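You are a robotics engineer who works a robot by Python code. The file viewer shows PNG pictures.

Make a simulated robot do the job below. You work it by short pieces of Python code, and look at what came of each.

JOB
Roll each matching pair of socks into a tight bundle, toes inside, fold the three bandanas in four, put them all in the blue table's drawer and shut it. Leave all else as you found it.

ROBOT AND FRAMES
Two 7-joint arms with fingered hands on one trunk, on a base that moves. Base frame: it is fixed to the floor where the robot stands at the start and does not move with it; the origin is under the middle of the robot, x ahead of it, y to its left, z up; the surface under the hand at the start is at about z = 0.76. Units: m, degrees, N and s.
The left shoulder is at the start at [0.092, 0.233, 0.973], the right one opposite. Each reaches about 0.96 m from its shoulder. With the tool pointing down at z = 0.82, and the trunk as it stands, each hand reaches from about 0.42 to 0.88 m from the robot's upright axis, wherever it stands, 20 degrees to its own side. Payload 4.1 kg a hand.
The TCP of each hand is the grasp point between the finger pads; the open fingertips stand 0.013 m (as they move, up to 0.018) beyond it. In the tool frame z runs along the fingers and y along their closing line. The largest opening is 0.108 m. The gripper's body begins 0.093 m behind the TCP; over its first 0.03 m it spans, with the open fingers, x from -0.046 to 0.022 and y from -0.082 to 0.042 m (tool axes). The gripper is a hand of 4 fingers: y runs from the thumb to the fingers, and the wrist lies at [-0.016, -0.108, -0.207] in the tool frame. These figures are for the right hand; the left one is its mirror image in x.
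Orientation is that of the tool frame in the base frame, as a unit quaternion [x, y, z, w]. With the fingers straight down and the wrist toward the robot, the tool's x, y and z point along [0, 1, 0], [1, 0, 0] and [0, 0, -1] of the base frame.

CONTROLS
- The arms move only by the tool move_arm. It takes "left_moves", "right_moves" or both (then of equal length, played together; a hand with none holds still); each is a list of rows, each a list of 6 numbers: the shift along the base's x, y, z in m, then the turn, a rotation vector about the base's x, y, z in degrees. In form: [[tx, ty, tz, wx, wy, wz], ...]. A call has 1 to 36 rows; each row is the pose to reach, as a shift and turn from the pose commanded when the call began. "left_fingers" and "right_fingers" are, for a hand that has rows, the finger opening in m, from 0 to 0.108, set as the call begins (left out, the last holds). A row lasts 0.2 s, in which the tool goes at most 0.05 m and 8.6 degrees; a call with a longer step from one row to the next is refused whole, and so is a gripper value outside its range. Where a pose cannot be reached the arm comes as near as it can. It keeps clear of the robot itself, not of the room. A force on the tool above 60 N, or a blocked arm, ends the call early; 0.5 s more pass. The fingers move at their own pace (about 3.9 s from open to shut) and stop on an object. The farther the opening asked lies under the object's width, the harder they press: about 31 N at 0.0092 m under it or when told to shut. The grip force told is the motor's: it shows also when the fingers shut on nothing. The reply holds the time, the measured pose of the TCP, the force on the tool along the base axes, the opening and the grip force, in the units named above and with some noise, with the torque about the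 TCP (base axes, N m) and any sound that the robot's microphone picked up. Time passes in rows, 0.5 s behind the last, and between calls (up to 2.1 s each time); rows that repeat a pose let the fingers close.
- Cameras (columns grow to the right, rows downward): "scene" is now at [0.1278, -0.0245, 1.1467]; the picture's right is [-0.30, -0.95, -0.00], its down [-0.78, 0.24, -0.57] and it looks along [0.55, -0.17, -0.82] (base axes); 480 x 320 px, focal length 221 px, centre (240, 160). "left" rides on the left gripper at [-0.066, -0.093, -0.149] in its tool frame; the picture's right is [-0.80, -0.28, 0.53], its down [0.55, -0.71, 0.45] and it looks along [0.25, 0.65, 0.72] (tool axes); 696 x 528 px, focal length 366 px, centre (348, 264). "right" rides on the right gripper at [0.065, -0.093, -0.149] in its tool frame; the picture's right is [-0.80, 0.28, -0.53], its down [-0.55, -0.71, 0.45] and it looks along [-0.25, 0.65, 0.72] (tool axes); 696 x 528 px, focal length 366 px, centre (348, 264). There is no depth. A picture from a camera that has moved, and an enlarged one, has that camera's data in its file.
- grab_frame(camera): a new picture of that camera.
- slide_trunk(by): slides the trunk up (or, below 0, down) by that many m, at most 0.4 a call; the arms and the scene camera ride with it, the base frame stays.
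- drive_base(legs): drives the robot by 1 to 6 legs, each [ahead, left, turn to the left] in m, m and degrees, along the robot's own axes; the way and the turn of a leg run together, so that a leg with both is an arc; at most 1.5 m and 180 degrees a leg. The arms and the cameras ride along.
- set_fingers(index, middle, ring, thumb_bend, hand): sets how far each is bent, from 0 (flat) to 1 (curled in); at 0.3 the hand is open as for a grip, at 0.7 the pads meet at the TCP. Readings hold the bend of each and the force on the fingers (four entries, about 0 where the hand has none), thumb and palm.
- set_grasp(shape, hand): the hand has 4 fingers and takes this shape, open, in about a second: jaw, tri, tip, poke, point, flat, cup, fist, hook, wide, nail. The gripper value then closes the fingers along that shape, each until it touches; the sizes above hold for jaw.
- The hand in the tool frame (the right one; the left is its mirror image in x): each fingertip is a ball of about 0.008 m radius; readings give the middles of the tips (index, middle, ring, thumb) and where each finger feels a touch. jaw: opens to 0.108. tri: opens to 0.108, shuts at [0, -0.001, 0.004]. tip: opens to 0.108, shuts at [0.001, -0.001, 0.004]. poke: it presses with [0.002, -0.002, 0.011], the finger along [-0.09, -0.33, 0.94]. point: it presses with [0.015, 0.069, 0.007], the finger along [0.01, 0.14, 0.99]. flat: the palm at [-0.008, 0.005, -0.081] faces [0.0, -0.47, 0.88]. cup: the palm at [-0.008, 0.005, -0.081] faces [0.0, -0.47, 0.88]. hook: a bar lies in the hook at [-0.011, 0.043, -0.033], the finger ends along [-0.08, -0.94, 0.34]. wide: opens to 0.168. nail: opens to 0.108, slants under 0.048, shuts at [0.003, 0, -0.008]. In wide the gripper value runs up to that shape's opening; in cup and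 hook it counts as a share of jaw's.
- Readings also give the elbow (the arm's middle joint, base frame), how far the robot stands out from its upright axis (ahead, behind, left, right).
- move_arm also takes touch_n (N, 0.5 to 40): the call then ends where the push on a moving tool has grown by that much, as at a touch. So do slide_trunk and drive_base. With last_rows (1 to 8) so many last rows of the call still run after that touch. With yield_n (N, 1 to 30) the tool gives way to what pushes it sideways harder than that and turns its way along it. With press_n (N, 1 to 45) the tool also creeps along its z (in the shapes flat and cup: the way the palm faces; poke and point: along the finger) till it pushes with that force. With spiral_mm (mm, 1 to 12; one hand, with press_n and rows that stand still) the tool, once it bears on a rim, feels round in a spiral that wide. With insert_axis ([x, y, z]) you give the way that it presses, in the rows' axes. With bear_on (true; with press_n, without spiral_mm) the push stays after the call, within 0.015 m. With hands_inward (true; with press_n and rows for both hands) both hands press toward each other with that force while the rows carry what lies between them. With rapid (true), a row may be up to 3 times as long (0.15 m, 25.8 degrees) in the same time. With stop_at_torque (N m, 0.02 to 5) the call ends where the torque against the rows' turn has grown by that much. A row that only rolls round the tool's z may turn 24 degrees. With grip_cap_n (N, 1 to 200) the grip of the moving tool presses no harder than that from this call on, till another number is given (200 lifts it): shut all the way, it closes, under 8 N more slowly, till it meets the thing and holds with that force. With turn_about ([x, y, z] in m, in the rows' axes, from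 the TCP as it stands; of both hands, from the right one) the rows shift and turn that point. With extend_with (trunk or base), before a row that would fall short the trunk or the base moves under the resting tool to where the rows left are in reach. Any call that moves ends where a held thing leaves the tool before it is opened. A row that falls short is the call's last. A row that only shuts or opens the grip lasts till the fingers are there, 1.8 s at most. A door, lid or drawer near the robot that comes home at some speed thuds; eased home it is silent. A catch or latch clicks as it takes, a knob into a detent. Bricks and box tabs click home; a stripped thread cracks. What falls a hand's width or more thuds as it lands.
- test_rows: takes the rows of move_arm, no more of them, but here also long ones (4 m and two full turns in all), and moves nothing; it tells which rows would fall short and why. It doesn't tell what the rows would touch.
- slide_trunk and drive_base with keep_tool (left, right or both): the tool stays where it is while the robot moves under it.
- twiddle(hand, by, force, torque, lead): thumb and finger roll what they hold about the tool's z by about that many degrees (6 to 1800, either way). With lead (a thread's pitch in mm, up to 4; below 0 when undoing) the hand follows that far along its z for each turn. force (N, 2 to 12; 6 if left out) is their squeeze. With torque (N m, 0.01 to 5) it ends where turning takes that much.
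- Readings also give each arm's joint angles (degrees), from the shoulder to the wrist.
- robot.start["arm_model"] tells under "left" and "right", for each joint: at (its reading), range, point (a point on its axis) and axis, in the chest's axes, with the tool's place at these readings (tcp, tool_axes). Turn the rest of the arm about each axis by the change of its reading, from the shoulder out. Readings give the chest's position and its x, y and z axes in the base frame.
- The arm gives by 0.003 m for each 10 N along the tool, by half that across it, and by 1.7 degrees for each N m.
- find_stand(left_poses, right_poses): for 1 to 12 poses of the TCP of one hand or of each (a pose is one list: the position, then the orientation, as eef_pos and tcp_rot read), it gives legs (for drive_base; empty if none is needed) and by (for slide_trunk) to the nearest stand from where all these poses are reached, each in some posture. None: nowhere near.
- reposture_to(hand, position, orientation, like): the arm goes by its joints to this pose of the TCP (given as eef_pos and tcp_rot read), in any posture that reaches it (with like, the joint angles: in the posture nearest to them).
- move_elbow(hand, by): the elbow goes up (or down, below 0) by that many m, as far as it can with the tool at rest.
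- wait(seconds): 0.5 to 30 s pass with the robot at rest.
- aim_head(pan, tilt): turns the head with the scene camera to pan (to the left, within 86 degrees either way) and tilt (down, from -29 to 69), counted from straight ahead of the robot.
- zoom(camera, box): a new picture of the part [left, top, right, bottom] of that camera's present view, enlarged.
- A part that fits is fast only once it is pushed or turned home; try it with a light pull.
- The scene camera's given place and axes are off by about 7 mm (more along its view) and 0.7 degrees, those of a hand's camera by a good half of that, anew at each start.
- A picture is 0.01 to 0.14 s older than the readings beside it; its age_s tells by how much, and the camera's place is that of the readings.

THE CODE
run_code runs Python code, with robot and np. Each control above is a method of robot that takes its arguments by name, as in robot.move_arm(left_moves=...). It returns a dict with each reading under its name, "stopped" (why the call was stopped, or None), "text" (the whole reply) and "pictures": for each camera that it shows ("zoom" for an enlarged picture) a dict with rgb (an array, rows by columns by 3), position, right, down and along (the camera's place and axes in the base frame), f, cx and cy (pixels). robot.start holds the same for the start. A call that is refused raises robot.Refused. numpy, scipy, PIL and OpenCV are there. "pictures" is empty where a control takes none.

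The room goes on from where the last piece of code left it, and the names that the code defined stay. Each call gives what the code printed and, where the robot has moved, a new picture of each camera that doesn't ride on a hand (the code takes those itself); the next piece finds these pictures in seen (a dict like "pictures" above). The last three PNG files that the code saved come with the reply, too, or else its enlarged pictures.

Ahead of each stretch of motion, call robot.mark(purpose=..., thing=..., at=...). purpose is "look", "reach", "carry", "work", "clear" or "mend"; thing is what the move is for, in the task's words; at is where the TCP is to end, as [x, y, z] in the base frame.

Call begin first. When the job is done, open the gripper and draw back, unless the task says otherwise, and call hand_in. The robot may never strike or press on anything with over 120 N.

Request:
begin()

```text
The code runs in /workdir/runs/start0.
t: 0.0
left_eef_pos: [0.6162, 0.0355, 0.8503]
left_tcp_rot: [0.708, 0.707, -0.001, -0.001]
left_wrist_force: [0.0, 0.0, 0.0]
left_wrist_torque: [0.0, 0.0, 0.0]
left_finger_gap: 0.1077
left_grip_force: 0.0
left_shape: jaw
left_bend: [0.3, 0.3, 0.3, 0.3]
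left_finger forces: [0.0, 0.1, 0.1, 0.0, 0.0, 0.0]
left_fingertips: [[-0.0074, 0.0609, 0.0045], [0.0105, 0.0617, 0.0037], [0.0284, 0.0627, 0.0001], [0.0067, -0.0608, 0.0021]]
left_joint angles: [84.3, 42.9, -54.6, 101.3, -120.1, 95.2, -110.8]
left_elbow: [0.448, 0.375, 0.999]
right_eef_pos: [0.5019, -0.3428, 0.8419]
right_tcp_rot: [0.707, 0.707, 0.0, 0.0]
right_wrist_force: [0.0, 0.0, 0.0]
right_wrist_torque: [0.0, 0.0, 0.0]
right_finger_gap: 0.1079
right_grip_force: 0.0
right_shape: jaw
right_bend: [0.3, 0.3, 0.3, 0.3]
right_finger forces: [0.0, 0.0, 0.1, 0.0, 0.0, 0.0]
right_fingertips: [[0.0091, 0.0611, 0.0043], [-0.0094, 0.0619, 0.0038], [-0.0288, 0.0617, -0.0003], [-0.0074, -0.061, 0.0019]]
right_joint angles: [33.3, 84.8, -8.6, 122.6, -104.8, 83.3, -136.9]
right_elbow: [0.19, -0.607, 0.958]
trunk travel left (down, up): [-0.461, 0.479]
robot x, y, heading: [-0.0006, 0.0012, 0.2]
stands out: [0.7, 0.29, 0.45, 0.68]
chest position: [0.0037, -0.0013, 0.9539]
chest axes: [[1.0, 0.0, -0.0038], [0.0, 1.0, 0.0013], [0.0038, -0.0013, 1.0]]
head pan, tilt: [-17.4, 54.9]
at 0 s; pictures: scene
```

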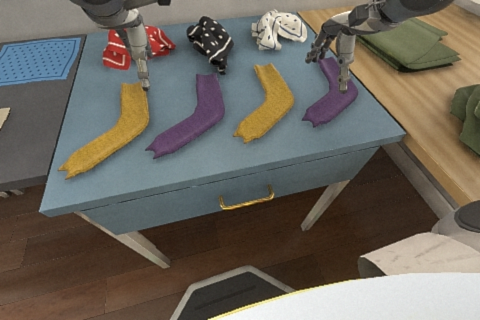

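```python
import numpy as np, json
from PIL import Image
print(robot.start.keys())
for k,v in robot.start.items():
    if k not in ('pictures',): print(k, v if k!='text' else '')
def save(p,name,scale=1):
    im=Image.fromarray(np.asarray(p['rgb']).astype(np.uint8))
    if scale!=1: im=im.resize((int(im.width*scale),int(im.height*scale)),Image.LANCZOS)
    im.save(name)
L=robot.grab_frame(camera='left'); R=robot.grab_frame(camera='right')
print(L['pictures'].keys())
save(L['pictures']['left'],'l.png'); save(R['pictures']['right'],'r.png')
z=robot.zoom(camera='scene',box=[0,0,480,320])
print(z['text'])
save(z['pictures']['zoom'],'z.png')
print({k:v for k,v in z['pictures']['zoom'].items() if k!='rgb'}, z['pictures']['zoom']['rgb'].shape)
```

```text
dict_keys(['stopped', 'text', 't', 'left_eef_pos', 'left_tcp_rot', 'left_wrist_force', 'left_wrist_torque', 'left_finger_gap', 'left_grip_force', 'left_shape', 'left_bend', 'left_finger forces', 'left_fingertips', 'left_joint angles', 'left_elbow', 'right_eef_pos', 'right_tcp_rot', 'right_wrist_force', 'right_wrist_torque', 'right_finger_gap', 'right_grip_force', 'right_shape', 'right_bend', 'right_finger forces', 'right_fingertips', 'right_joint angles', 'right_elbow', 'trunk travel left (down, up)', 'robot x, y, heading', 'stands out', 'chest position', 'chest axes', 'head pan, tilt', 'pictures', 'arm_model'])
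stopped None
text 
t 0.0
left_eef_pos [0.6162, 0.0355, 0.8503]
left_tcp_rot [0.708, 0.707, -0.001, -0.001]
left_wrist_force [0.0, 0.0, 0.0]
left_wrist_torque [0.0, 0.0, 0.0]
left_finger_gap 0.1077
left_grip_force 0.0
left_shape jaw
left_bend [0.3, 0.3, 0.3, 0.3]
left_finger forces [0.0, 0.1, 0.1, 0.0, 0.0, 0.0]
left_fingertips [[-0.0074, 0.0609, 0.0045], [0.0105, 0.0617, 0.0037], [0.0284, 0.0627, 0.0001], [0.0067, -0.0608, 0.0021]]
left_joint angles [84.3, 42.9, -54.6, 101.3, -120.1, 95.2, -110.8]
left_elbow [0.448, 0.375, 0.999]
right_eef_pos [0.5019, -0.3428, 0.8419]
right_tcp_rot [0.707, 0.707, 0.0, 0.0]
right_wrist_force [0.0, 0.0, 0.0]
right_wrist_torque [0.0, 0.0, 0.0]
right_finger_gap 0.1079
right_grip_force 0.0
right_shape jaw
right_bend [0.3, 0.3, 0.3, 0.3]
right_finger forces [0.0, 0.0, 0.1, 0.0, 0.0, 0.0]
right_fingertips [[0.0091, 0.0611, 0.0043], [-0.0094, 0.0619, 0.0038], [-0.0288, 0.0617, -0.0003], [-0.0074, -0.061, 0.0019]]
right_joint angles [33.3, 84.8, -8.6, 122.6, -104.8, 83.3, -136.9]
right_elbow [0.19, -0.607, 0.958]
trunk travel left (down, up) [-0.461, 0.479]
robot x, y, heading [-0.0006, 0.0012, 0.2]
stands out [0.7, 0.29, 0.45, 0.68]
chest position [0.0037, -0.0013, 0.9539]
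chest axes [[1.0, 0.0, -0.0038], [0.0, 1.0, 0.0013], [0.0038, -0.0013, 1.0]]
head pan, tilt [-17.4, 54.9]
arm_model {'left': {'at': [84.27, 42.9, -54.55, 101.26, -120.06, 95.21, -110.82], 'range': [[-66.0, 170.0], [-23.0, 147.0], [-147.0, 147.0], [2.0, 144.0], [-164.0, 164.0], [-115.0, 115.0], [-172.0, 172.0]], 'point': [[0.0663, 0.1669, 0.0003], [0.0879, 0.2348, 0.019], [0.1909, 0.2854, 0.0242], [0.444, 0.3765, 0.0459], [0.498, 0.2865, 0.0797], [0.5002, 0.0544, 0.1076], [0.5336, 0.0543, 0.0639]], 'axis': [[0.0011, -0.9557, -0.2943], [0.0961, -0.2928, 0.9513], [-0.8963, -0.4411, -0.0452], [0.1727, -0.2535, -0.9518], [-0.2254, 0.9305, -0.2888], [0.7433, 0.3558, 0.5664], [-0.6068, 0.0021, 0.7949]], 'slides': [False, False, False, False, False, False, False], 'tcp': [0.6097, 0.0377, -0.0987], 'tool_axes': [[0.0009, 1.0, -0.0019], [1.0, -0.0009, 0.0062], [0.0062, -0.0019, -1.0]]}, 'right': {'at': [33.3, 84.79, -8.63, 122.63, -104.84, 83.34, -136.87], 'range': [[-66.0, 170.0], [-23.0, 147.0], [-147.0, 147.0], [2.0, 144.0], [-164.0, 164.0], [-115.0, 115.0], [-172.0, 172.0]], 'point': [[0.0663, -0.1644, 0.0008], [0.0783, -0.2369, 0.0043], [0.1023, -0.3492, 0.001], [0.1868, -0.6054, 0.0057], [0.2759, -0.5565, 0.0483], [0.3856, -0.3564, 0.0992], [0.419, -0.3565, 0.0555]], 'axis': [[-0.0011, -0.9549, 0.2968], [-0.8338, -0.1629, -0.5275], [0.2093, -0.9774, -0.0289], [-0.38, -0.1085, 0.9186], [0.6459, 0.6797, 0.3475], [-0.5427, 0.729, -0.4172], [0.6082, -0.0014, -0.7938]], 'slides': [False, False, False, False, False, False, False], 'tcp': [0.4954, -0.3406, -0.107], 'tool_axes': [[-0.0001, 1.0, -0.0019], [1.0, 0.0001, 0.008], [0.008, -0.0019, -1.0]]}}
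dict_keys(['left'])
1.00 times; it has an f, cx and cy of its own
{'position': array([ 0.1278, -0.0245,  1.1467]), 'right': array([-2.984e-01, -9.544e-01, -1.000e-04]), 'down': array([-0.7829,  0.2449, -0.5719]), 'along': array([ 0.5459, -0.1706, -0.8203]), 'f': 221.0, 'cx': 240.0, 'cy': 160.0, 'age_s': 0.041} (320, 480, 3)
at 0 s; pictures: l.png, r.png, z.png
```

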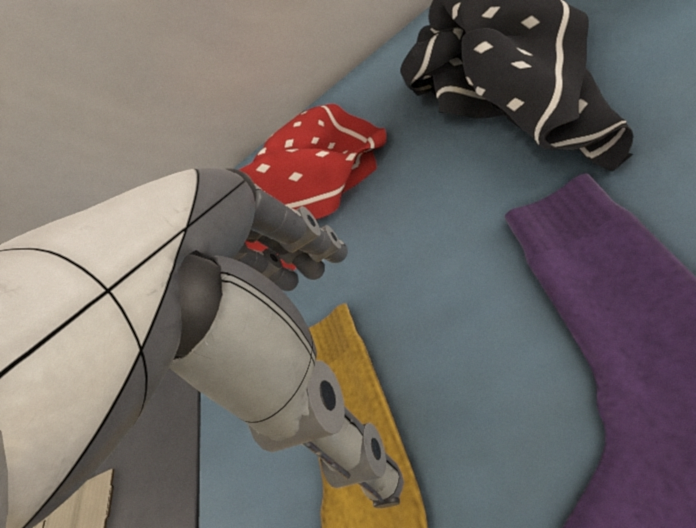

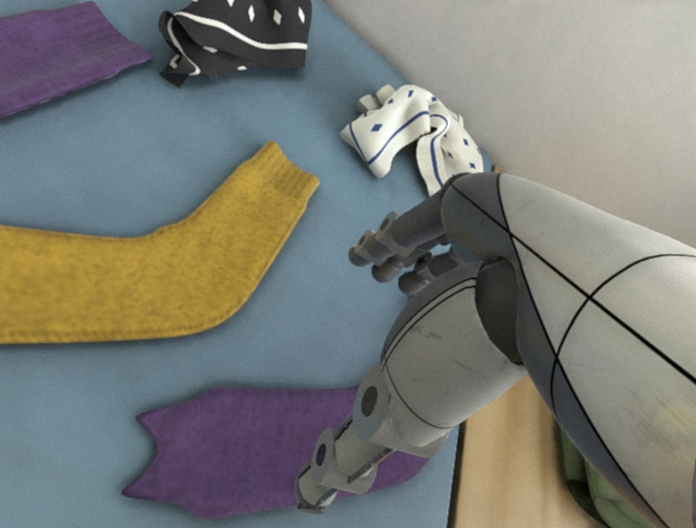

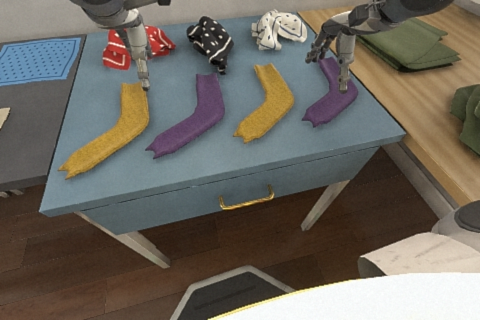

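```python
import cv2
from scipy.spatial.transform import Rotation as Rot
def ray(p,u,v):
    d=np.array(p['along'])+np.array(p['right'])*(u-p['cx'])/p['f']+np.array(p['down'])*(v-p['cy'])/p['f']
    return d
def px2w(p,u,v,z=0.76):
    d=ray(p,u,v); o=np.array(p['position']); return o+d*(z-o[2])/d[2]
def w2px(p,P):
    P=np.asarray(P,float)-np.array(p['position'])
    a=P@np.array(p['along'])
    return np.stack([p['cx']+p['f']*(P@np.array(p['right']))/a, p['cy']+p['f']*(P@np.array(p['down']))/a],-1)
def mosaic(box=(0,0,480,320),k=4,cam='scene',W=480,H=320):
    # returns picture dict k times enlarged
    tw,th=W//k,H//k
    x0,y0,x1,y1=box
    nx=int(np.ceil((x1-x0)/tw)); ny=int(np.ceil((y1-y0)/th))
    x0=min(x0,W-nx*tw); y0=min(y0,H-ny*th)
    rows=[];first=None
    for j in range(ny):
        r=[]
        for i in range(nx):
            p=robot.zoom(camera=cam,box=[x0+i*tw,y0+j*th,x0+(i+1)*tw,y0+(j+1)*th])['pictures']['zoom']
            if first is None: first=p
            r.append(np.asarray(p['rgb']))
        rows.append(np.hstack(r))
    q=dict(first); q['rgb']=np.vstack(rows)
    return q
def top(p,xr=(0.25,0.9),yr=(-0.55,0.35),z=0.76,res=0.001,grid=0.05,name=None):
    xs=np.arange(xr[1],xr[0],-res); ys=np.arange(yr[1],yr[0],-res)
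    X,Y=np.meshgrid(xs,ys,indexing='ij')
    P=np.stack([X,Y,np.full_like(X,z)],-1)
    uv=w2px(p,P).astype(np.float32)
    behind=((P-np.array(p['position']))@np.array(p['along']))<=0.01
    uv[behind]=-10
    im=cv2.remap(np.asarray(p['rgb']).astype(np.uint8),uv[...,0]-0.5,uv[...,1]-0.5,cv2.INTER_LINEAR)
    raw=im.copy()
    if grid:
        ov=im.copy()
        for x in np.arange(np.ceil(xr[0]/grid)*grid,xr[1],grid):
            r=int(round((xr[1]-x)/res)); cv2.line(ov,(0,r),(im.shape[1],r),(255,255,255),1)
        for y in np.arange(np.ceil(yr[0]/grid)*grid,yr[1],grid):
            c=int(round((yr[1]-y)/res)); cv2.line(ov,(c,0),(c,im.shape[0]),(255,255,255),1)
        im=cv2.addWeighted(ov,0.3,im,0.7,0)
        for x in np.arange(np.ceil(xr[0]/grid)*grid,xr[1],grid):
            r=int(round((xr[1]-x)/res)); cv2.putText(im,'%.2f'%x,(2,r-2),cv2.FONT_HERSHEY_SIMPLEX,0.4,(0,255,0),1)
        for y in np.arange(np.ceil(yr[0]/grid)*grid,yr[1],grid):
            c=int(round((yr[1]-y)/res)); cv2.putText(im,'%.2f'%y,(c-15,12),cv2.FONT_HERSHEY_SIMPLEX,0.4,(0,255,0),1)
    if name: Image.fromarray(im).save(name)
    return raw
M0=mosaic()
print({k:v for k,v in M0.items() if k!='rgb'},M0['rgb'].shape)
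save(M0,'m.png')
top(M0,name='t.png',xr=(0.2,0.95),yr=(-0.7,0.5));
```

```text
{'position': array([ 0.1278, -0.0245,  1.1467]), 'right': array([-2.984e-01, -9.544e-01, -1.000e-04]), 'down': array([-0.7829,  0.2449, -0.5719]), 'along': array([ 0.5459, -0.1706, -0.8203]), 'f': 884.0, 'cx': 960.0, 'cy': 640.0, 'age_s': 0.041} (1280, 1920, 3)
at 0 s; pictures: m.png, t.png
```

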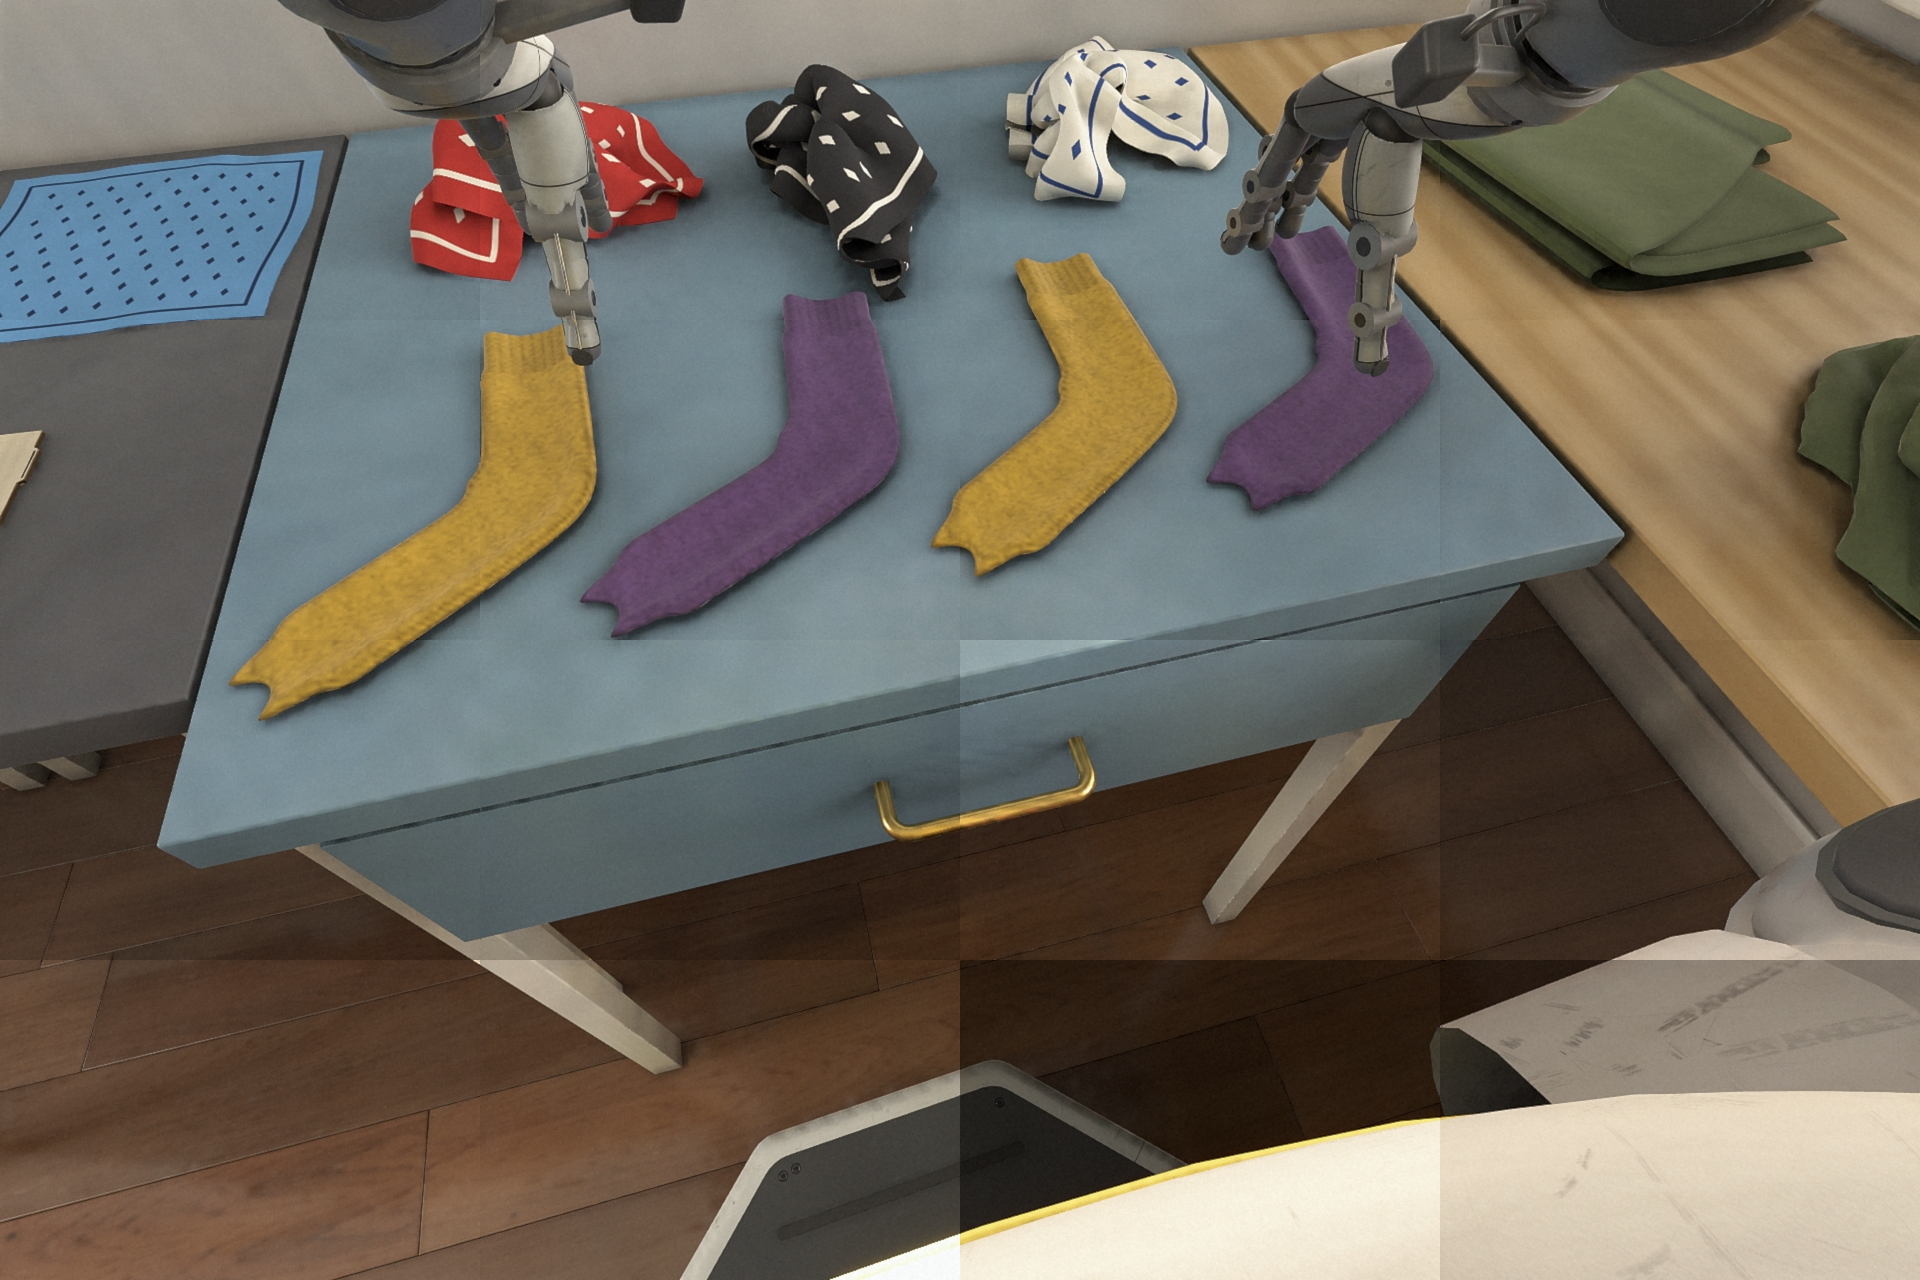

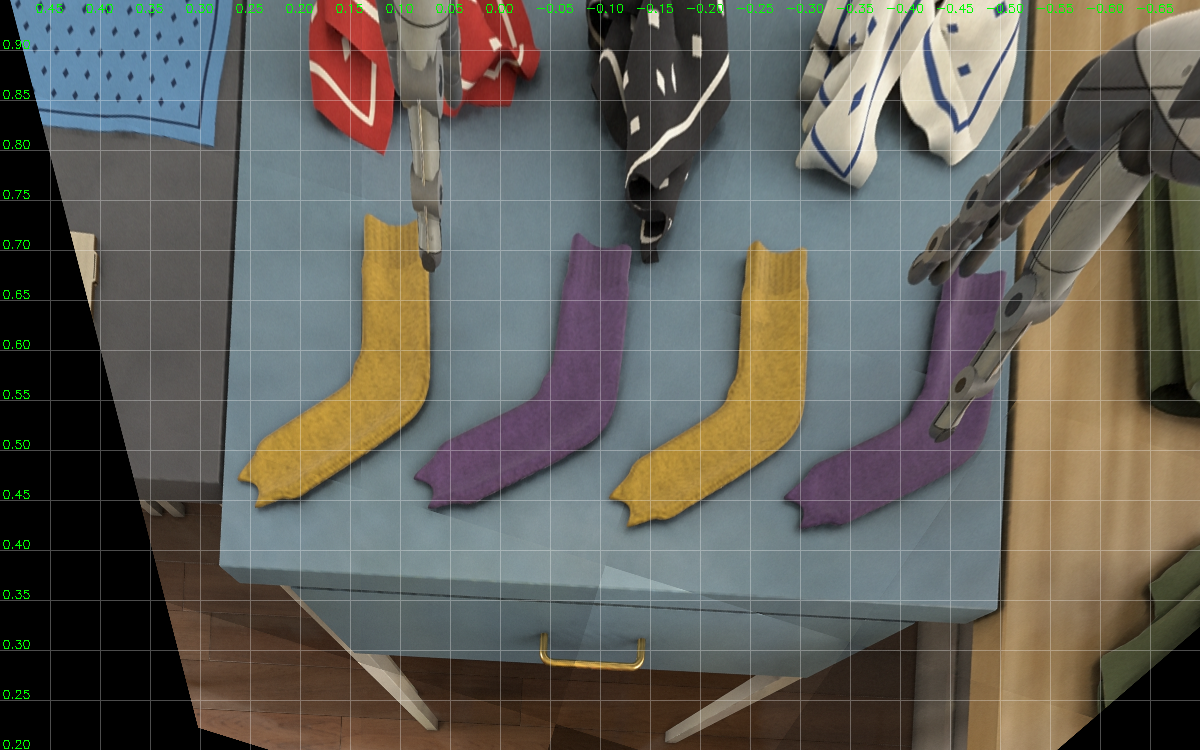

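```python
import time
t0=time.time()
a=robot.zoom(camera='right',box=[100,340,340,522])['pictures']['zoom']; save(a,'a.png')
b=robot.zoom(camera='right',box=[300,50,520,217])['pictures']['zoom']; save(b,'b.png')
c=robot.zoom(camera='left',box=[380,0,660,212])['pictures']['zoom']; save(c,'c.png')
print(time.time()-t0, a['rgb'].shape)
for n,p in (('L',L['pictures']['left']),('R',R['pictures']['right'])):
    print(n,{k:v for k,v in p.items() if k!='rgb'})
print([m for m in dir(robot) if not m.startswith('_')])
```

```text
2.678506851196289 (528, 696, 3)
L {'position': array([ 0.5229, -0.0295,  0.9996]), 'right': array([-0.284 , -0.7968, -0.5335]), 'down': array([-0.7058,  0.5502, -0.4461]), 'along': array([ 0.6489,  0.25  , -0.7186]), 'f': 365.9, 'cx': 348.0, 'cy': 264.0, 'age_s': 0.042}
R {'position': array([ 0.4087, -0.2778,  0.9909]), 'right': array([ 0.283 , -0.7986,  0.5311]), 'down': array([-0.7051, -0.5486, -0.4493]), 'along': array([ 0.6502, -0.2473, -0.7184]), 'f': 365.9, 'cx': 348.0, 'cy': 264.0, 'age_s': 0.046}
['Refused', 'start']
at 0 s; pictures: a.png, b.png, c.png
```

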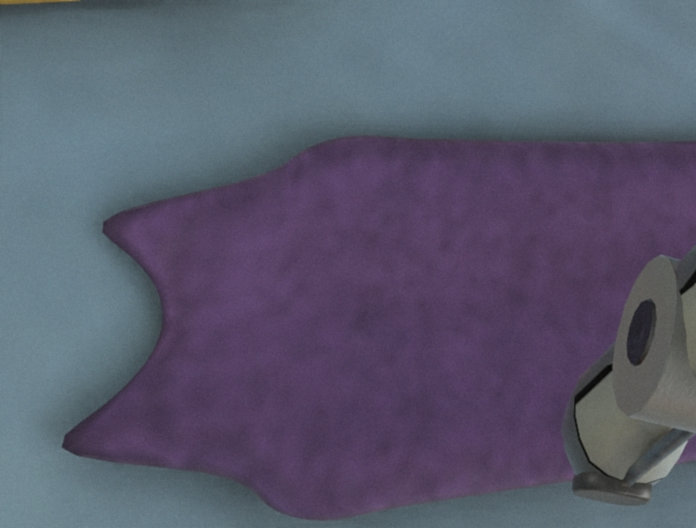

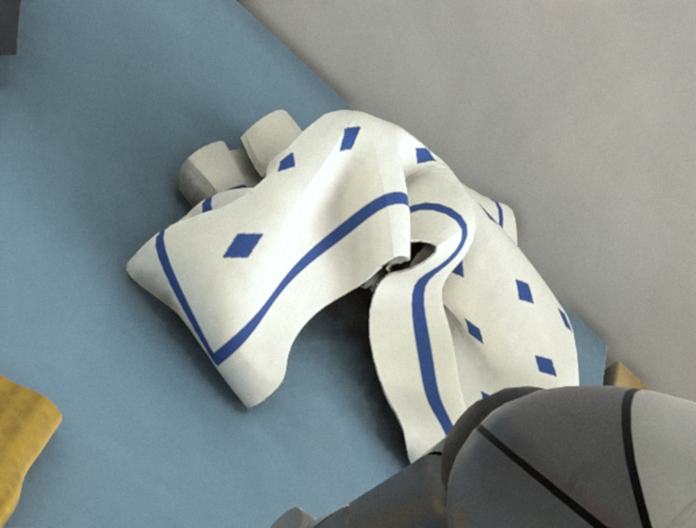

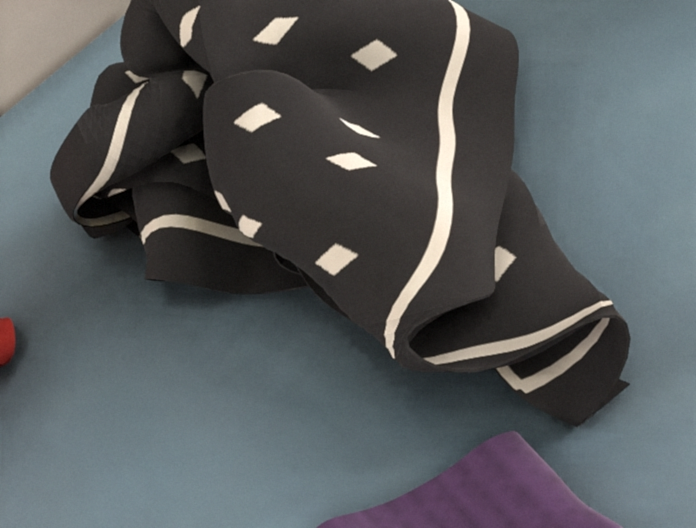

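```python
def tri(*obs):
    A=np.zeros((3,3)); b=np.zeros(3); rs=[]
    for p,u,v in obs:
        d=ray(p,u,v); d=d/np.linalg.norm(d); o=np.array(p['position'])
        M=np.eye(3)-np.outer(d,d); A+=M; b+=M@o; rs.append((M,o))
    X=np.linalg.solve(A,b)
    return np.round(X,4), [round(float(np.linalg.norm(M@(X-o))),4) for M,o in rs]
Lp=L['pictures']['left']; Rp=R['pictures']['right']
print('purple2 toe a',tri((M0,1206,481),(a,103,226)))
print('purple2 toe b',tri((M0,1255,511),(a,63,443)))
print('yellow2 cuffL',tri((M0,1018,260),(Rp,274,141)))
print('yellow2 cuffR',tri((M0,1088,253),(Rp,319,179)))
print('purple1 cuffL',tri((M0,785,295),(Lp,505,213),(Rp,93,2)))
print('purple1 cuffR',tri((M0,865,292),(Lp,586,174),(Rp,150,57)))
print('white corner',tri((M0,1123,201),(b,250,408)))
print('black corner',tri((M0,885,300),(c,575,427)))
print('table far right',tri((M0,1187,48),(b,606,346)))
for n,(u,v) in dict(FL=(158,847),FR=(1624,535),BR=(1187,48),BL=(347,132)).items(): print(n,px2w(M0,u,v))
for n,(u,v) in dict(a=(264,316),b=(322,151),c=(12,178)).items(): print('blue',n,px2w(M0,u,v))
top(Rp,name='a.png',xr=(0.3,1.05),yr=(-0.6,0.3));top(Lp,name='b.png',xr=(0.3,1.05),yr=(-0.6,0.3));top(M0,name='c.png',xr=(0.3,1.15),yr=(-0.6,0.6));
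```

```text
purple2 toe a (array([ 0.4447, -0.279 ,  0.7683]), [0.0019, 0.0019])
purple2 toe b (array([ 0.4147, -0.2936,  0.7693]), [0.0004, 0.0004])
yellow2 cuffL (array([ 0.6841, -0.2445,  0.7718]), [0.0038, 0.0038])
yellow2 cuffR (array([ 0.6755, -0.2959,  0.7738]), [0.0032, 0.0032])
purple1 cuffL (array([ 0.686 , -0.0735,  0.7734]), [0.0063, 0.0028, 0.0042])
purple1 cuffR (array([ 0.6785, -0.1281,  0.7697]), [0.0059, 0.0021, 0.0044])
white corner (array([ 0.7371, -0.3503,  0.7716]), [0.0032, 0.0032])
black corner (array([ 0.6643, -0.1359,  0.7763]), [0.002, 0.002])
table far right (array([ 0.9597, -0.5095,  0.7765]), [0.0038, 0.0038])
FL [0.38446905 0.28052927 0.76      ]
FR [ 0.34095203 -0.49554656  0.76      ]
BR [ 1.00633575 -0.53706844  0.76      ]
BL [1.07391507 0.25120575 0.76      ]
blue a [0.80402825 0.28649369 0.76      ]
blue b [1.04440232 0.26923552 0.76      ]
blue c [1.07363636 0.51323091 0.76      ]
at 0 s; pictures: a.png, b.png, c.png
```

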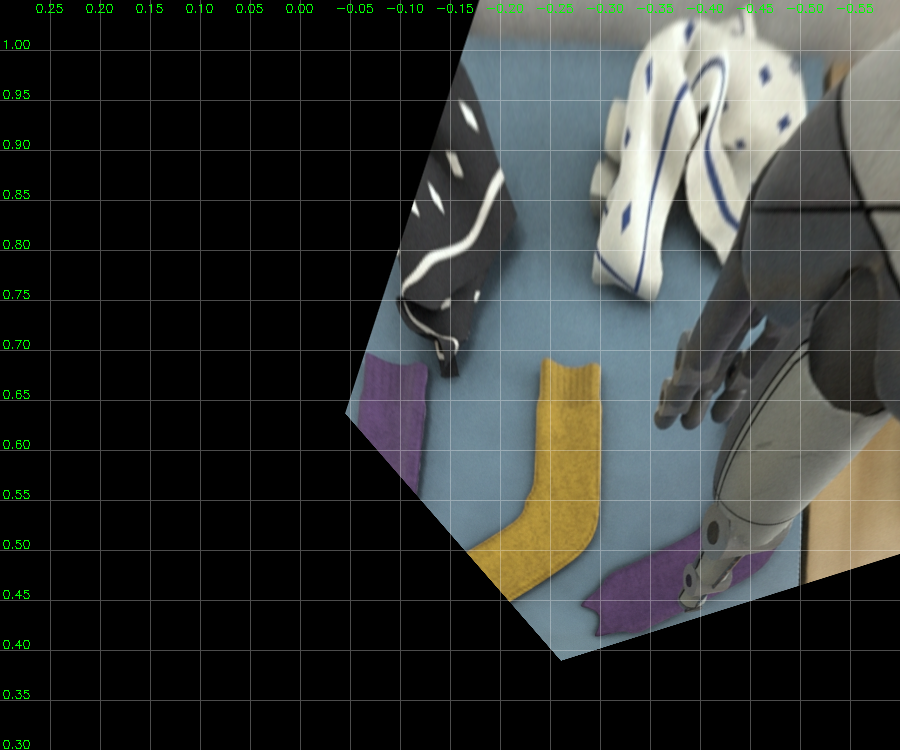

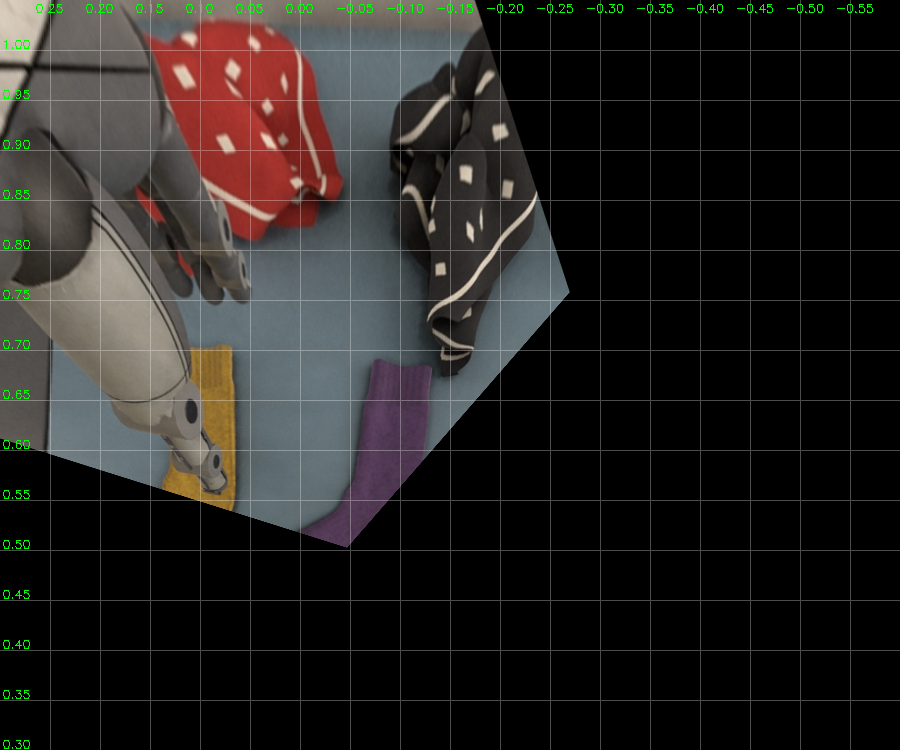

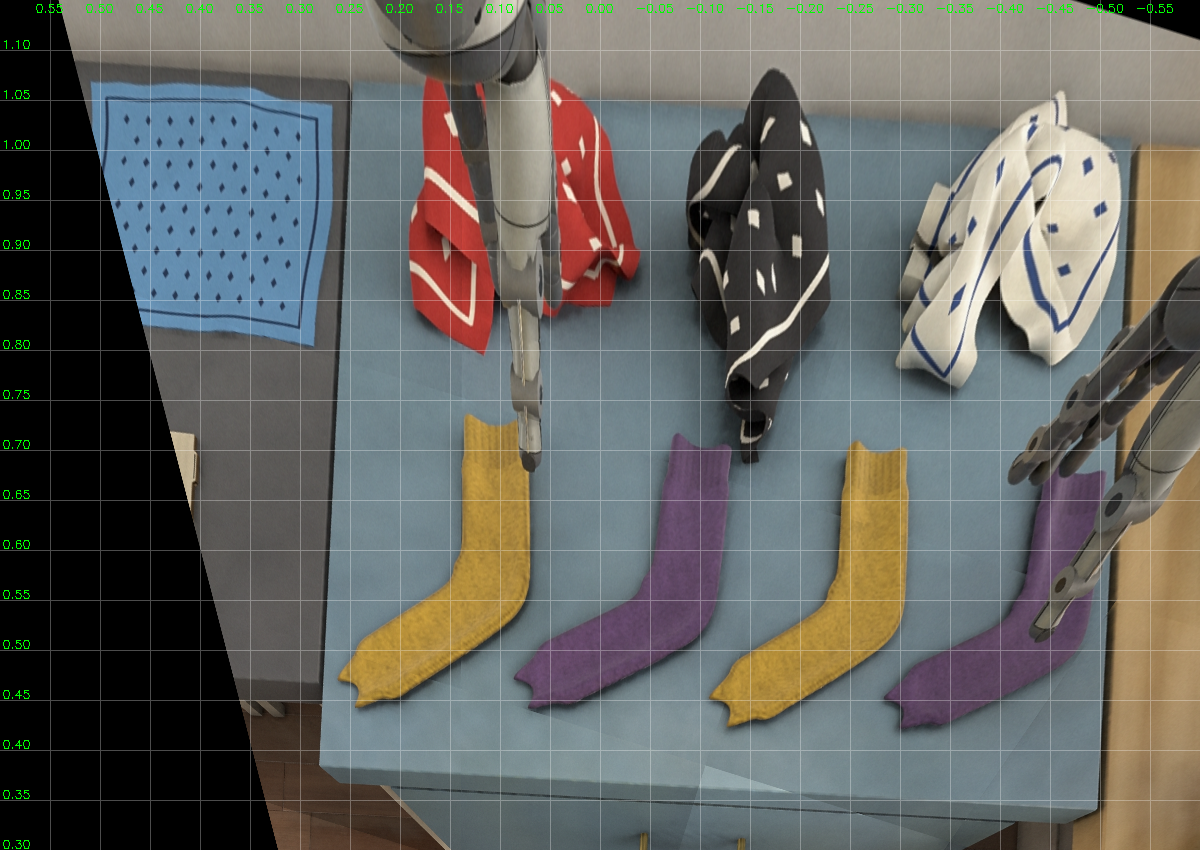

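```python
S=robot.start
def pose(S,h): return np.array(S[h+'_eef_pos'],float), Rot.from_quat(S[h+'_tcp_rot'])
def tips(S,h):
    p,r=pose(S,h); return p+r.apply(np.array(S[h+'_fingertips']))
def drawtips(p,S,hands=('left','right')):
    im=np.ascontiguousarray(np.asarray(p['rgb']).astype(np.uint8)).copy()
    for h in hands:
        for T in tips(S,h):
            d=(T-p['position'])@p['along']
            if d<0.02: continue
            u,v=w2px(p,T); cv2.circle(im,(int(u),int(v)),int(p['f']*0.008/d),(0,255,0),1)
    return im
z1=robot.zoom(camera='scene',box=[110,40,190,93.33])['pictures']['zoom']
z2=robot.zoom(camera='scene',box=[285,42,365,95.33])['pictures']['zoom']
im=np.hstack([drawtips(z1,S),drawtips(z2,S)]); Image.fromarray(cv2.resize(im,None,fx=2,fy=2,interpolation=cv2.INTER_CUBIC)).save('a.png')
Image.fromarray(cv2.resize(drawtips(Lp,S),None,fx=2,fy=2,interpolation=cv2.INTER_CUBIC)).save('b.png')
Image.fromarray(cv2.resize(drawtips(Rp,S),None,fx=2,fy=2,interpolation=cv2.INTER_CUBIC)).save('c.png')
for h in('left','right'): print(tips(S,h), w2px(M0,tips(S,h)))
```

```text
[[0.67707652 0.02801394 0.84562788]
 [0.67790407 0.04591279 0.84642558]
 [0.67893955 0.06381135 0.8500227 ]
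 [0.55540384 0.04228593 0.84837187]] [[608.29163422 237.35565985]
 [577.49381841 240.32582432]
 [544.50844564 238.74954437]
 [597.67632446 360.07436911]]
[[ 0.563  -0.3337  0.8376]
 [ 0.5638 -0.3522  0.8381]
 [ 0.5636 -0.3716  0.8422]
 [ 0.4409 -0.3502  0.84  ]] [[1228.61931758  250.45535716]
 [1255.20175673  243.92639826]
 [1285.31334574  232.59199433]
 [1362.08515919  363.58214378]]
at 0 s; pictures: a.png, b.png, c.png
```

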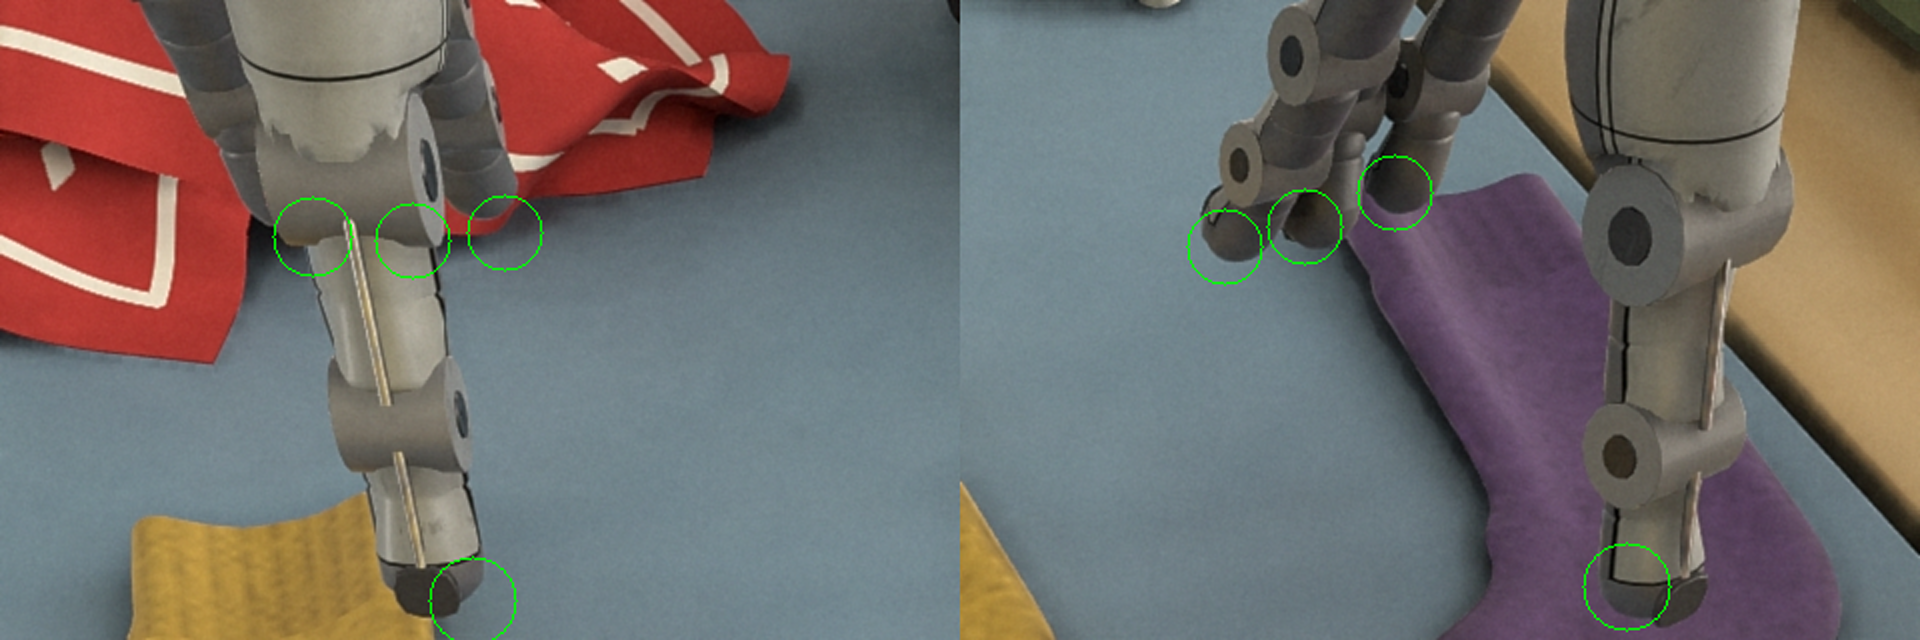

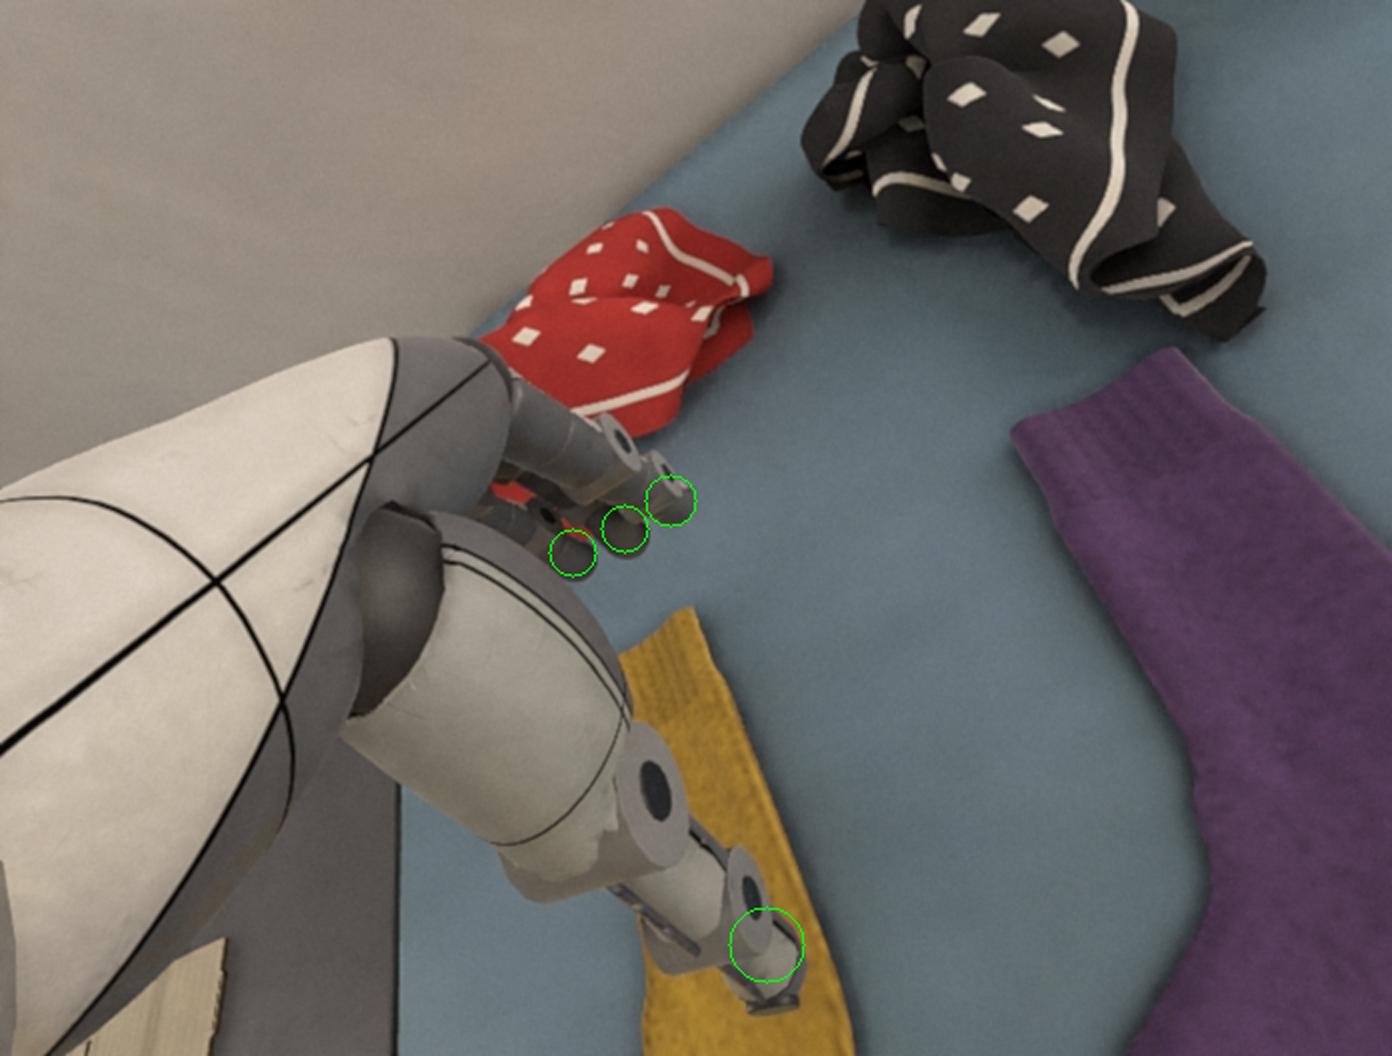

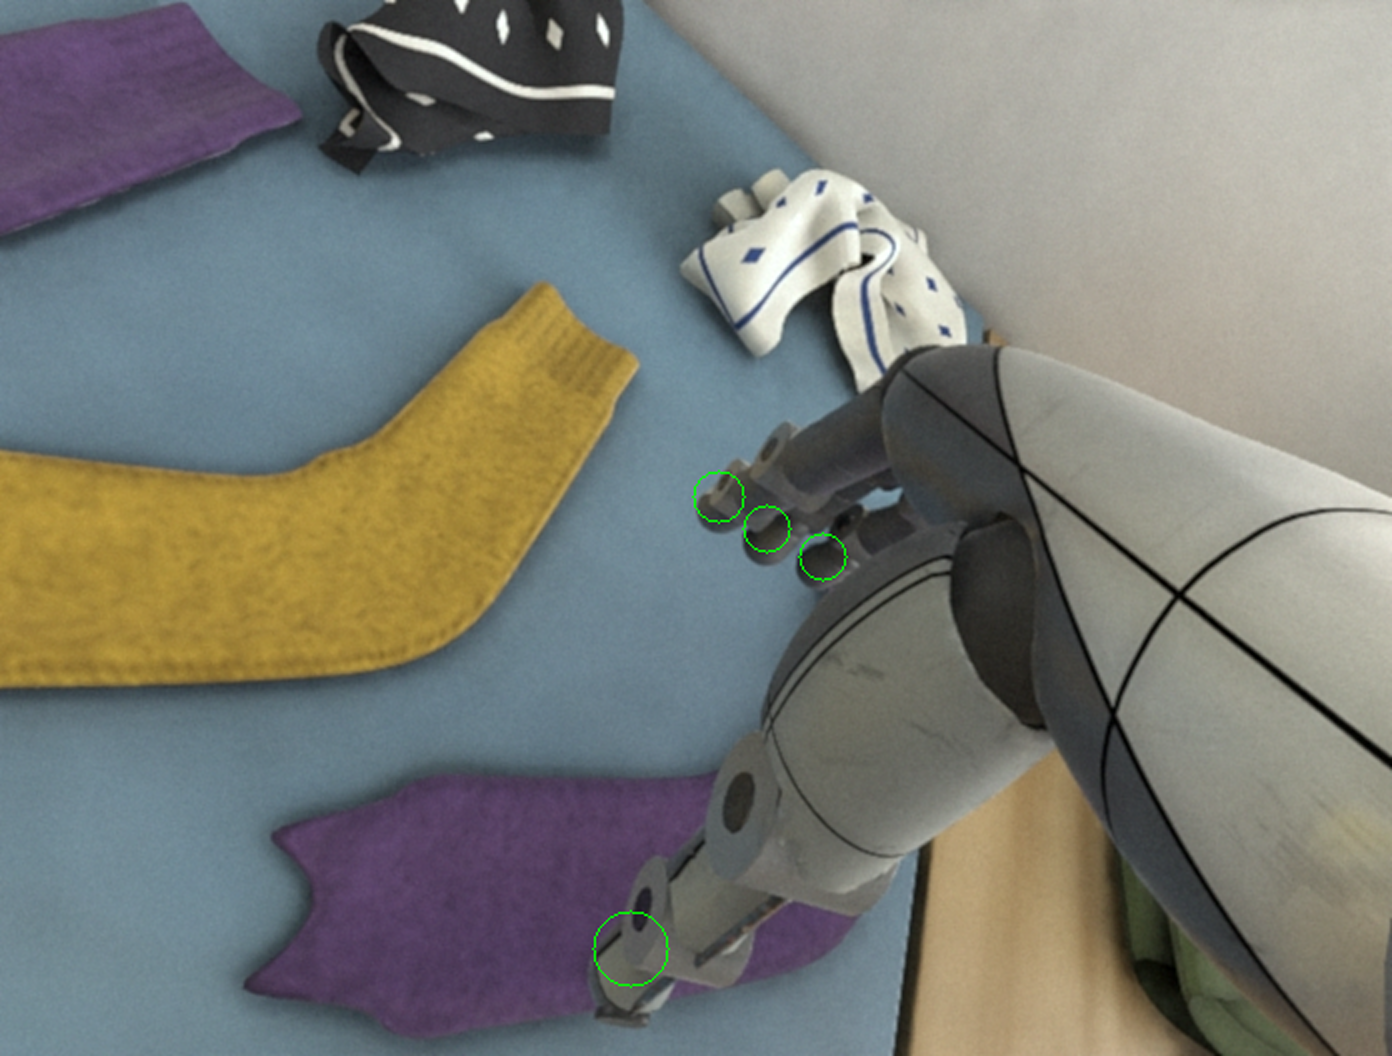

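```python
from scipy.optimize import least_squares
def corr(p,x):
    q=dict(p); B=np.array([p['right'],p['down'],p['along']]).T
    U,_,Vt=np.linalg.svd(B); B=U@Vt
    q['position']=np.array(p['position'])+B@x[:3]
    B2=B@Rot.from_rotvec(x[3:6]).as_matrix()
    q['right'],q['down'],q['along']=B2.T
    return q
tl,tr_=tips(S,'left'),tips(S,'right')
known=[('scene',z1,(487/2,188/2),tl[0],6),('scene',z1,(442/2,568/2),tl[3],8),
('scene',z2,((1234-960)/2,232/2),tr_[0],5),('scene',z2,((1313-960)/2,220/2),tr_[1],5),('scene',z2,((1397-960)/2,182/2),tr_[2],5),('scene',z2,((1645-960)/2,578/2),tr_[3],8),
('left',Lp,(335,250.5),tl[0],2),('left',Lp,(313,267),tl[1],2),('left',Lp,(286.5,278.5),tl[2],2),('left',Lp,(385,477),tl[3],5),
('right',Rp,(360,253.5),tr_[0],2),('right',Rp,(384,270),tr_[1],2),('right',Rp,(412,282.5),tr_[2],2),('right',Rp,(314,482),tr_[3],5)]
feats=[([('scene',M0,(1206,481),2),('right',a,(103,226),3)],0.005),
([('scene',M0,(1255,511),2),('right',a,(63,443),3)],0.005),
([('scene',M0,(1018,260),3),('right',Rp,(272,141.5),1.5)],0.005),
([('scene',M0,(1088,253),3),('right',Rp,(319,180),1.5)],0.005),
([('scene',M0,(785,295),3),('left',Lp,(505,215),1.5),('right',Rp,(93,2),2)],0.005),
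([('scene',M0,(865,292),3),('left',Lp,(586,174),1.5),('right',Rp,(150,57),1.5)],0.005),
([('scene',M0,(1123,201),3),('right',b,(250,408),4)],None),
([('scene',M0,(885,300),3),('left',c,(575,427),3),('right',Rp,(179,86),1.5)],None),
([('scene',M0,(1077,149),2),('right',b,(242,245),2)],None),
([('scene',M0,(832,207),2),('left',c,(335,259),2)],None),
([('scene',M0,(851,116),2),('left',c,(275,30),2)],None),
([('scene',M0,(1187,48),3),('right',b,(606,346),4)],0.0),
([('scene',M0,(158,847),2)],0.0),([('scene',M0,(1624,535),2)],0.0),([('scene',M0,(347,132),3)],0.0)]
X0=[ (tri(*[(o[1],*o[2]) for o in f])[0] if len(f)>1 else px2w(M0,*f[0][2])) for f,_ in feats]
idx={'scene':0,'left':6,'right':12}
def resid(x):
    r=[]
    C={k:x[i:i+6] for k,i in idx.items()}; zt=x[18]; X=x[19:].reshape(-1,3)
    for k,p,uv,P,s in known: r+=list((w2px(corr(p,C[k]),P)-uv)/s)
    for (f,h),P in zip(feats,X):
        for k,p,uv,s in f: r+=list((w2px(corr(p,C[k]),P)-uv)/s)
        if h is not None: r.append((P[2]-zt-h)/(0.002 if h else 0.0005))
    BR,FL,FR,BL=X[-4:]
    r+=list((BR-FR-(BL-FL))[:2]/0.003); r.append((BR-FR)@(FL-FR)/0.7/0.003)
    r+=list(C['scene']/np.array([.005,.005,.008,.01,.01,.01]))
    for k in('left','right'): r+=list(C[k]/np.array([.003,.003,.004,.006,.006,.006]))
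    r.append((zt-0.76)/0.01)
    return np.array(r)
s=least_squares(resid,np.r_[np.zeros(18),0.76,np.ravel(X0)])
np.set_printoptions(precision=4,suppress=True,linewidth=150)
print(s.cost,s.x[:18].reshape(3,6),s.x[18]); print(s.x[19:].reshape(-1,3)); print(np.round(s.fun,1))
CAL={k:s.x[i:i+6].copy() for k,i in idx.items()}
# arm model
AM=robot.start['arm_model']
def fk(h,q,full=False):
    m=AM[h]; Rm=np.eye(3); t=np.zeros(3); pts=[]
    for i in range(7):
        ax=np.array(m['axis'][i]); ax=ax/np.linalg.norm(ax); pt=np.array(m['point'][i])
        pts.append(Rm@pt+t)
        Ri=Rot.from_rotvec(ax*np.radians(q[i]-m['at'][i])).as_matrix()
        t=t+Rm@(pt-Ri@pt); Rm=Rm@Ri
    p=Rm@np.array(m['tcp'])+t; Rt=Rm@np.array(m['tool_axes']).T
    return (p,Rt,np.array(pts)) if full else (p,Rt)
for h in('left','right'):
    p,Rt,pts=fk(h,AM[h]['at'],True); print(h,(pts-p)@Rt, np.array(AM[h]['axis'])@Rt)
```

```text
22.60378837810786 [[ 0.0004 -0.001   0.0069 -0.0053  0.0058 -0.0121]
 [-0.0002 -0.0015  0.0026 -0.0009 -0.0007 -0.0075]
 [-0.0004 -0.0029 -0.0038  0.0002 -0.0015 -0.001 ]] 0.766151493931493
[[ 0.443  -0.2773  0.7701]
 [ 0.4137 -0.2913  0.771 ]
 [ 0.68   -0.2412  0.7718]
 [ 0.6761 -0.2943  0.7714]
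 [ 0.6848 -0.0718  0.7725]
 [ 0.6783 -0.1261  0.77  ]
 [ 0.7373 -0.3481  0.7705]
 [ 0.6852 -0.1466  0.7508]
 [ 0.7573 -0.3135  0.8042]
 [ 0.7465 -0.1228  0.7954]
 [ 0.8272 -0.1573  0.8176]
 [ 0.9835 -0.517   0.7661]
 [ 0.3732  0.2641  0.7661]
 [ 0.3402 -0.489   0.7662]
 [ 1.0176  0.2361  0.7662]]
[-0.3  0.   0.2 -0.3 -0.   0.1  0.1 -0.6  0.9 -0.1 -0.6  0.3  0.7  0.8 -0.3 -0.2  0.  -0.1 -0.4  0.5  0.1  0.2  0.  -0.6 -0.4  0.1  0.7 -1.1  0.8
 -0.1 -0.2 -0.3 -0.5 -1.  -0.4  0.2  0.4 -0.1 -0.3  0.6  0.3 -0.   0.3 -0.1  0.2  0.1 -0.   0.1 -0.7  0.4  0.   0.   0.3  0.3  0.7 -0.9 -0.   0.7
  0.9  1.2 -1.  -0.6 -0.1 -0.2 -0.1  0.1  1.6  1.8 -0.7 -2.2 -2.6  1.   0.1  0.3  0.1 -0.1  0.5 -0.4 -0.1  0.2  0.4 -0.8  0.1  0.4 -1.1 -0.5  0.6
  0.5 -0.1 -0.  -0.1 -0.   0.   0.2  0.   0.1  0.6  0.1 -0.4  0.   0.   0.1 -0.2  0.9 -0.5  0.6 -1.2 -0.1 -0.5  0.6 -0.1 -0.1 -1.2 -0.1 -1.  -0.9
  0.  -0.3 -0.2  0.6]
left [[ 0.1285 -0.5429 -0.1026]
 [ 0.1964 -0.5212 -0.1213]
 [ 0.2471 -0.4183 -0.126 ]
 [ 0.3384 -0.1651 -0.1463]
 [ 0.2484 -0.1108 -0.1796]
 [ 0.0162 -0.1082 -0.207 ]
 [ 0.0162 -0.0751 -0.1631]] [[-0.9551  0.0001  0.2961]
 [-0.2945  0.1023 -0.9501]
 [-0.4418 -0.8962  0.0405]
 [-0.2515  0.167   0.9534]
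 [ 0.9308 -0.228   0.2856]
 [ 0.3554  0.7465 -0.5625]
 [ 0.     -0.6019 -0.7987]]
right [[ 0.176  -0.4282 -0.1116]
 [ 0.1035 -0.4162 -0.1148]
 [-0.0088 -0.3922 -0.1111]
 [-0.265  -0.3077 -0.1147]
 [-0.2162 -0.2183 -0.1566]
 [-0.0162 -0.1082 -0.207 ]
 [-0.0162 -0.0751 -0.1631]] [[-0.9555  0.0012 -0.295 ]
 [-0.1618 -0.838   0.5211]
 [-0.9774  0.209   0.0324]
 [-0.1102 -0.3727 -0.9214]
 [ 0.679   0.6487 -0.3436]
 [ 0.7298 -0.546   0.4115]
 [ 0.      0.6018  0.7987]]
at 0 s; pictures: none, as the robot has not moved
```

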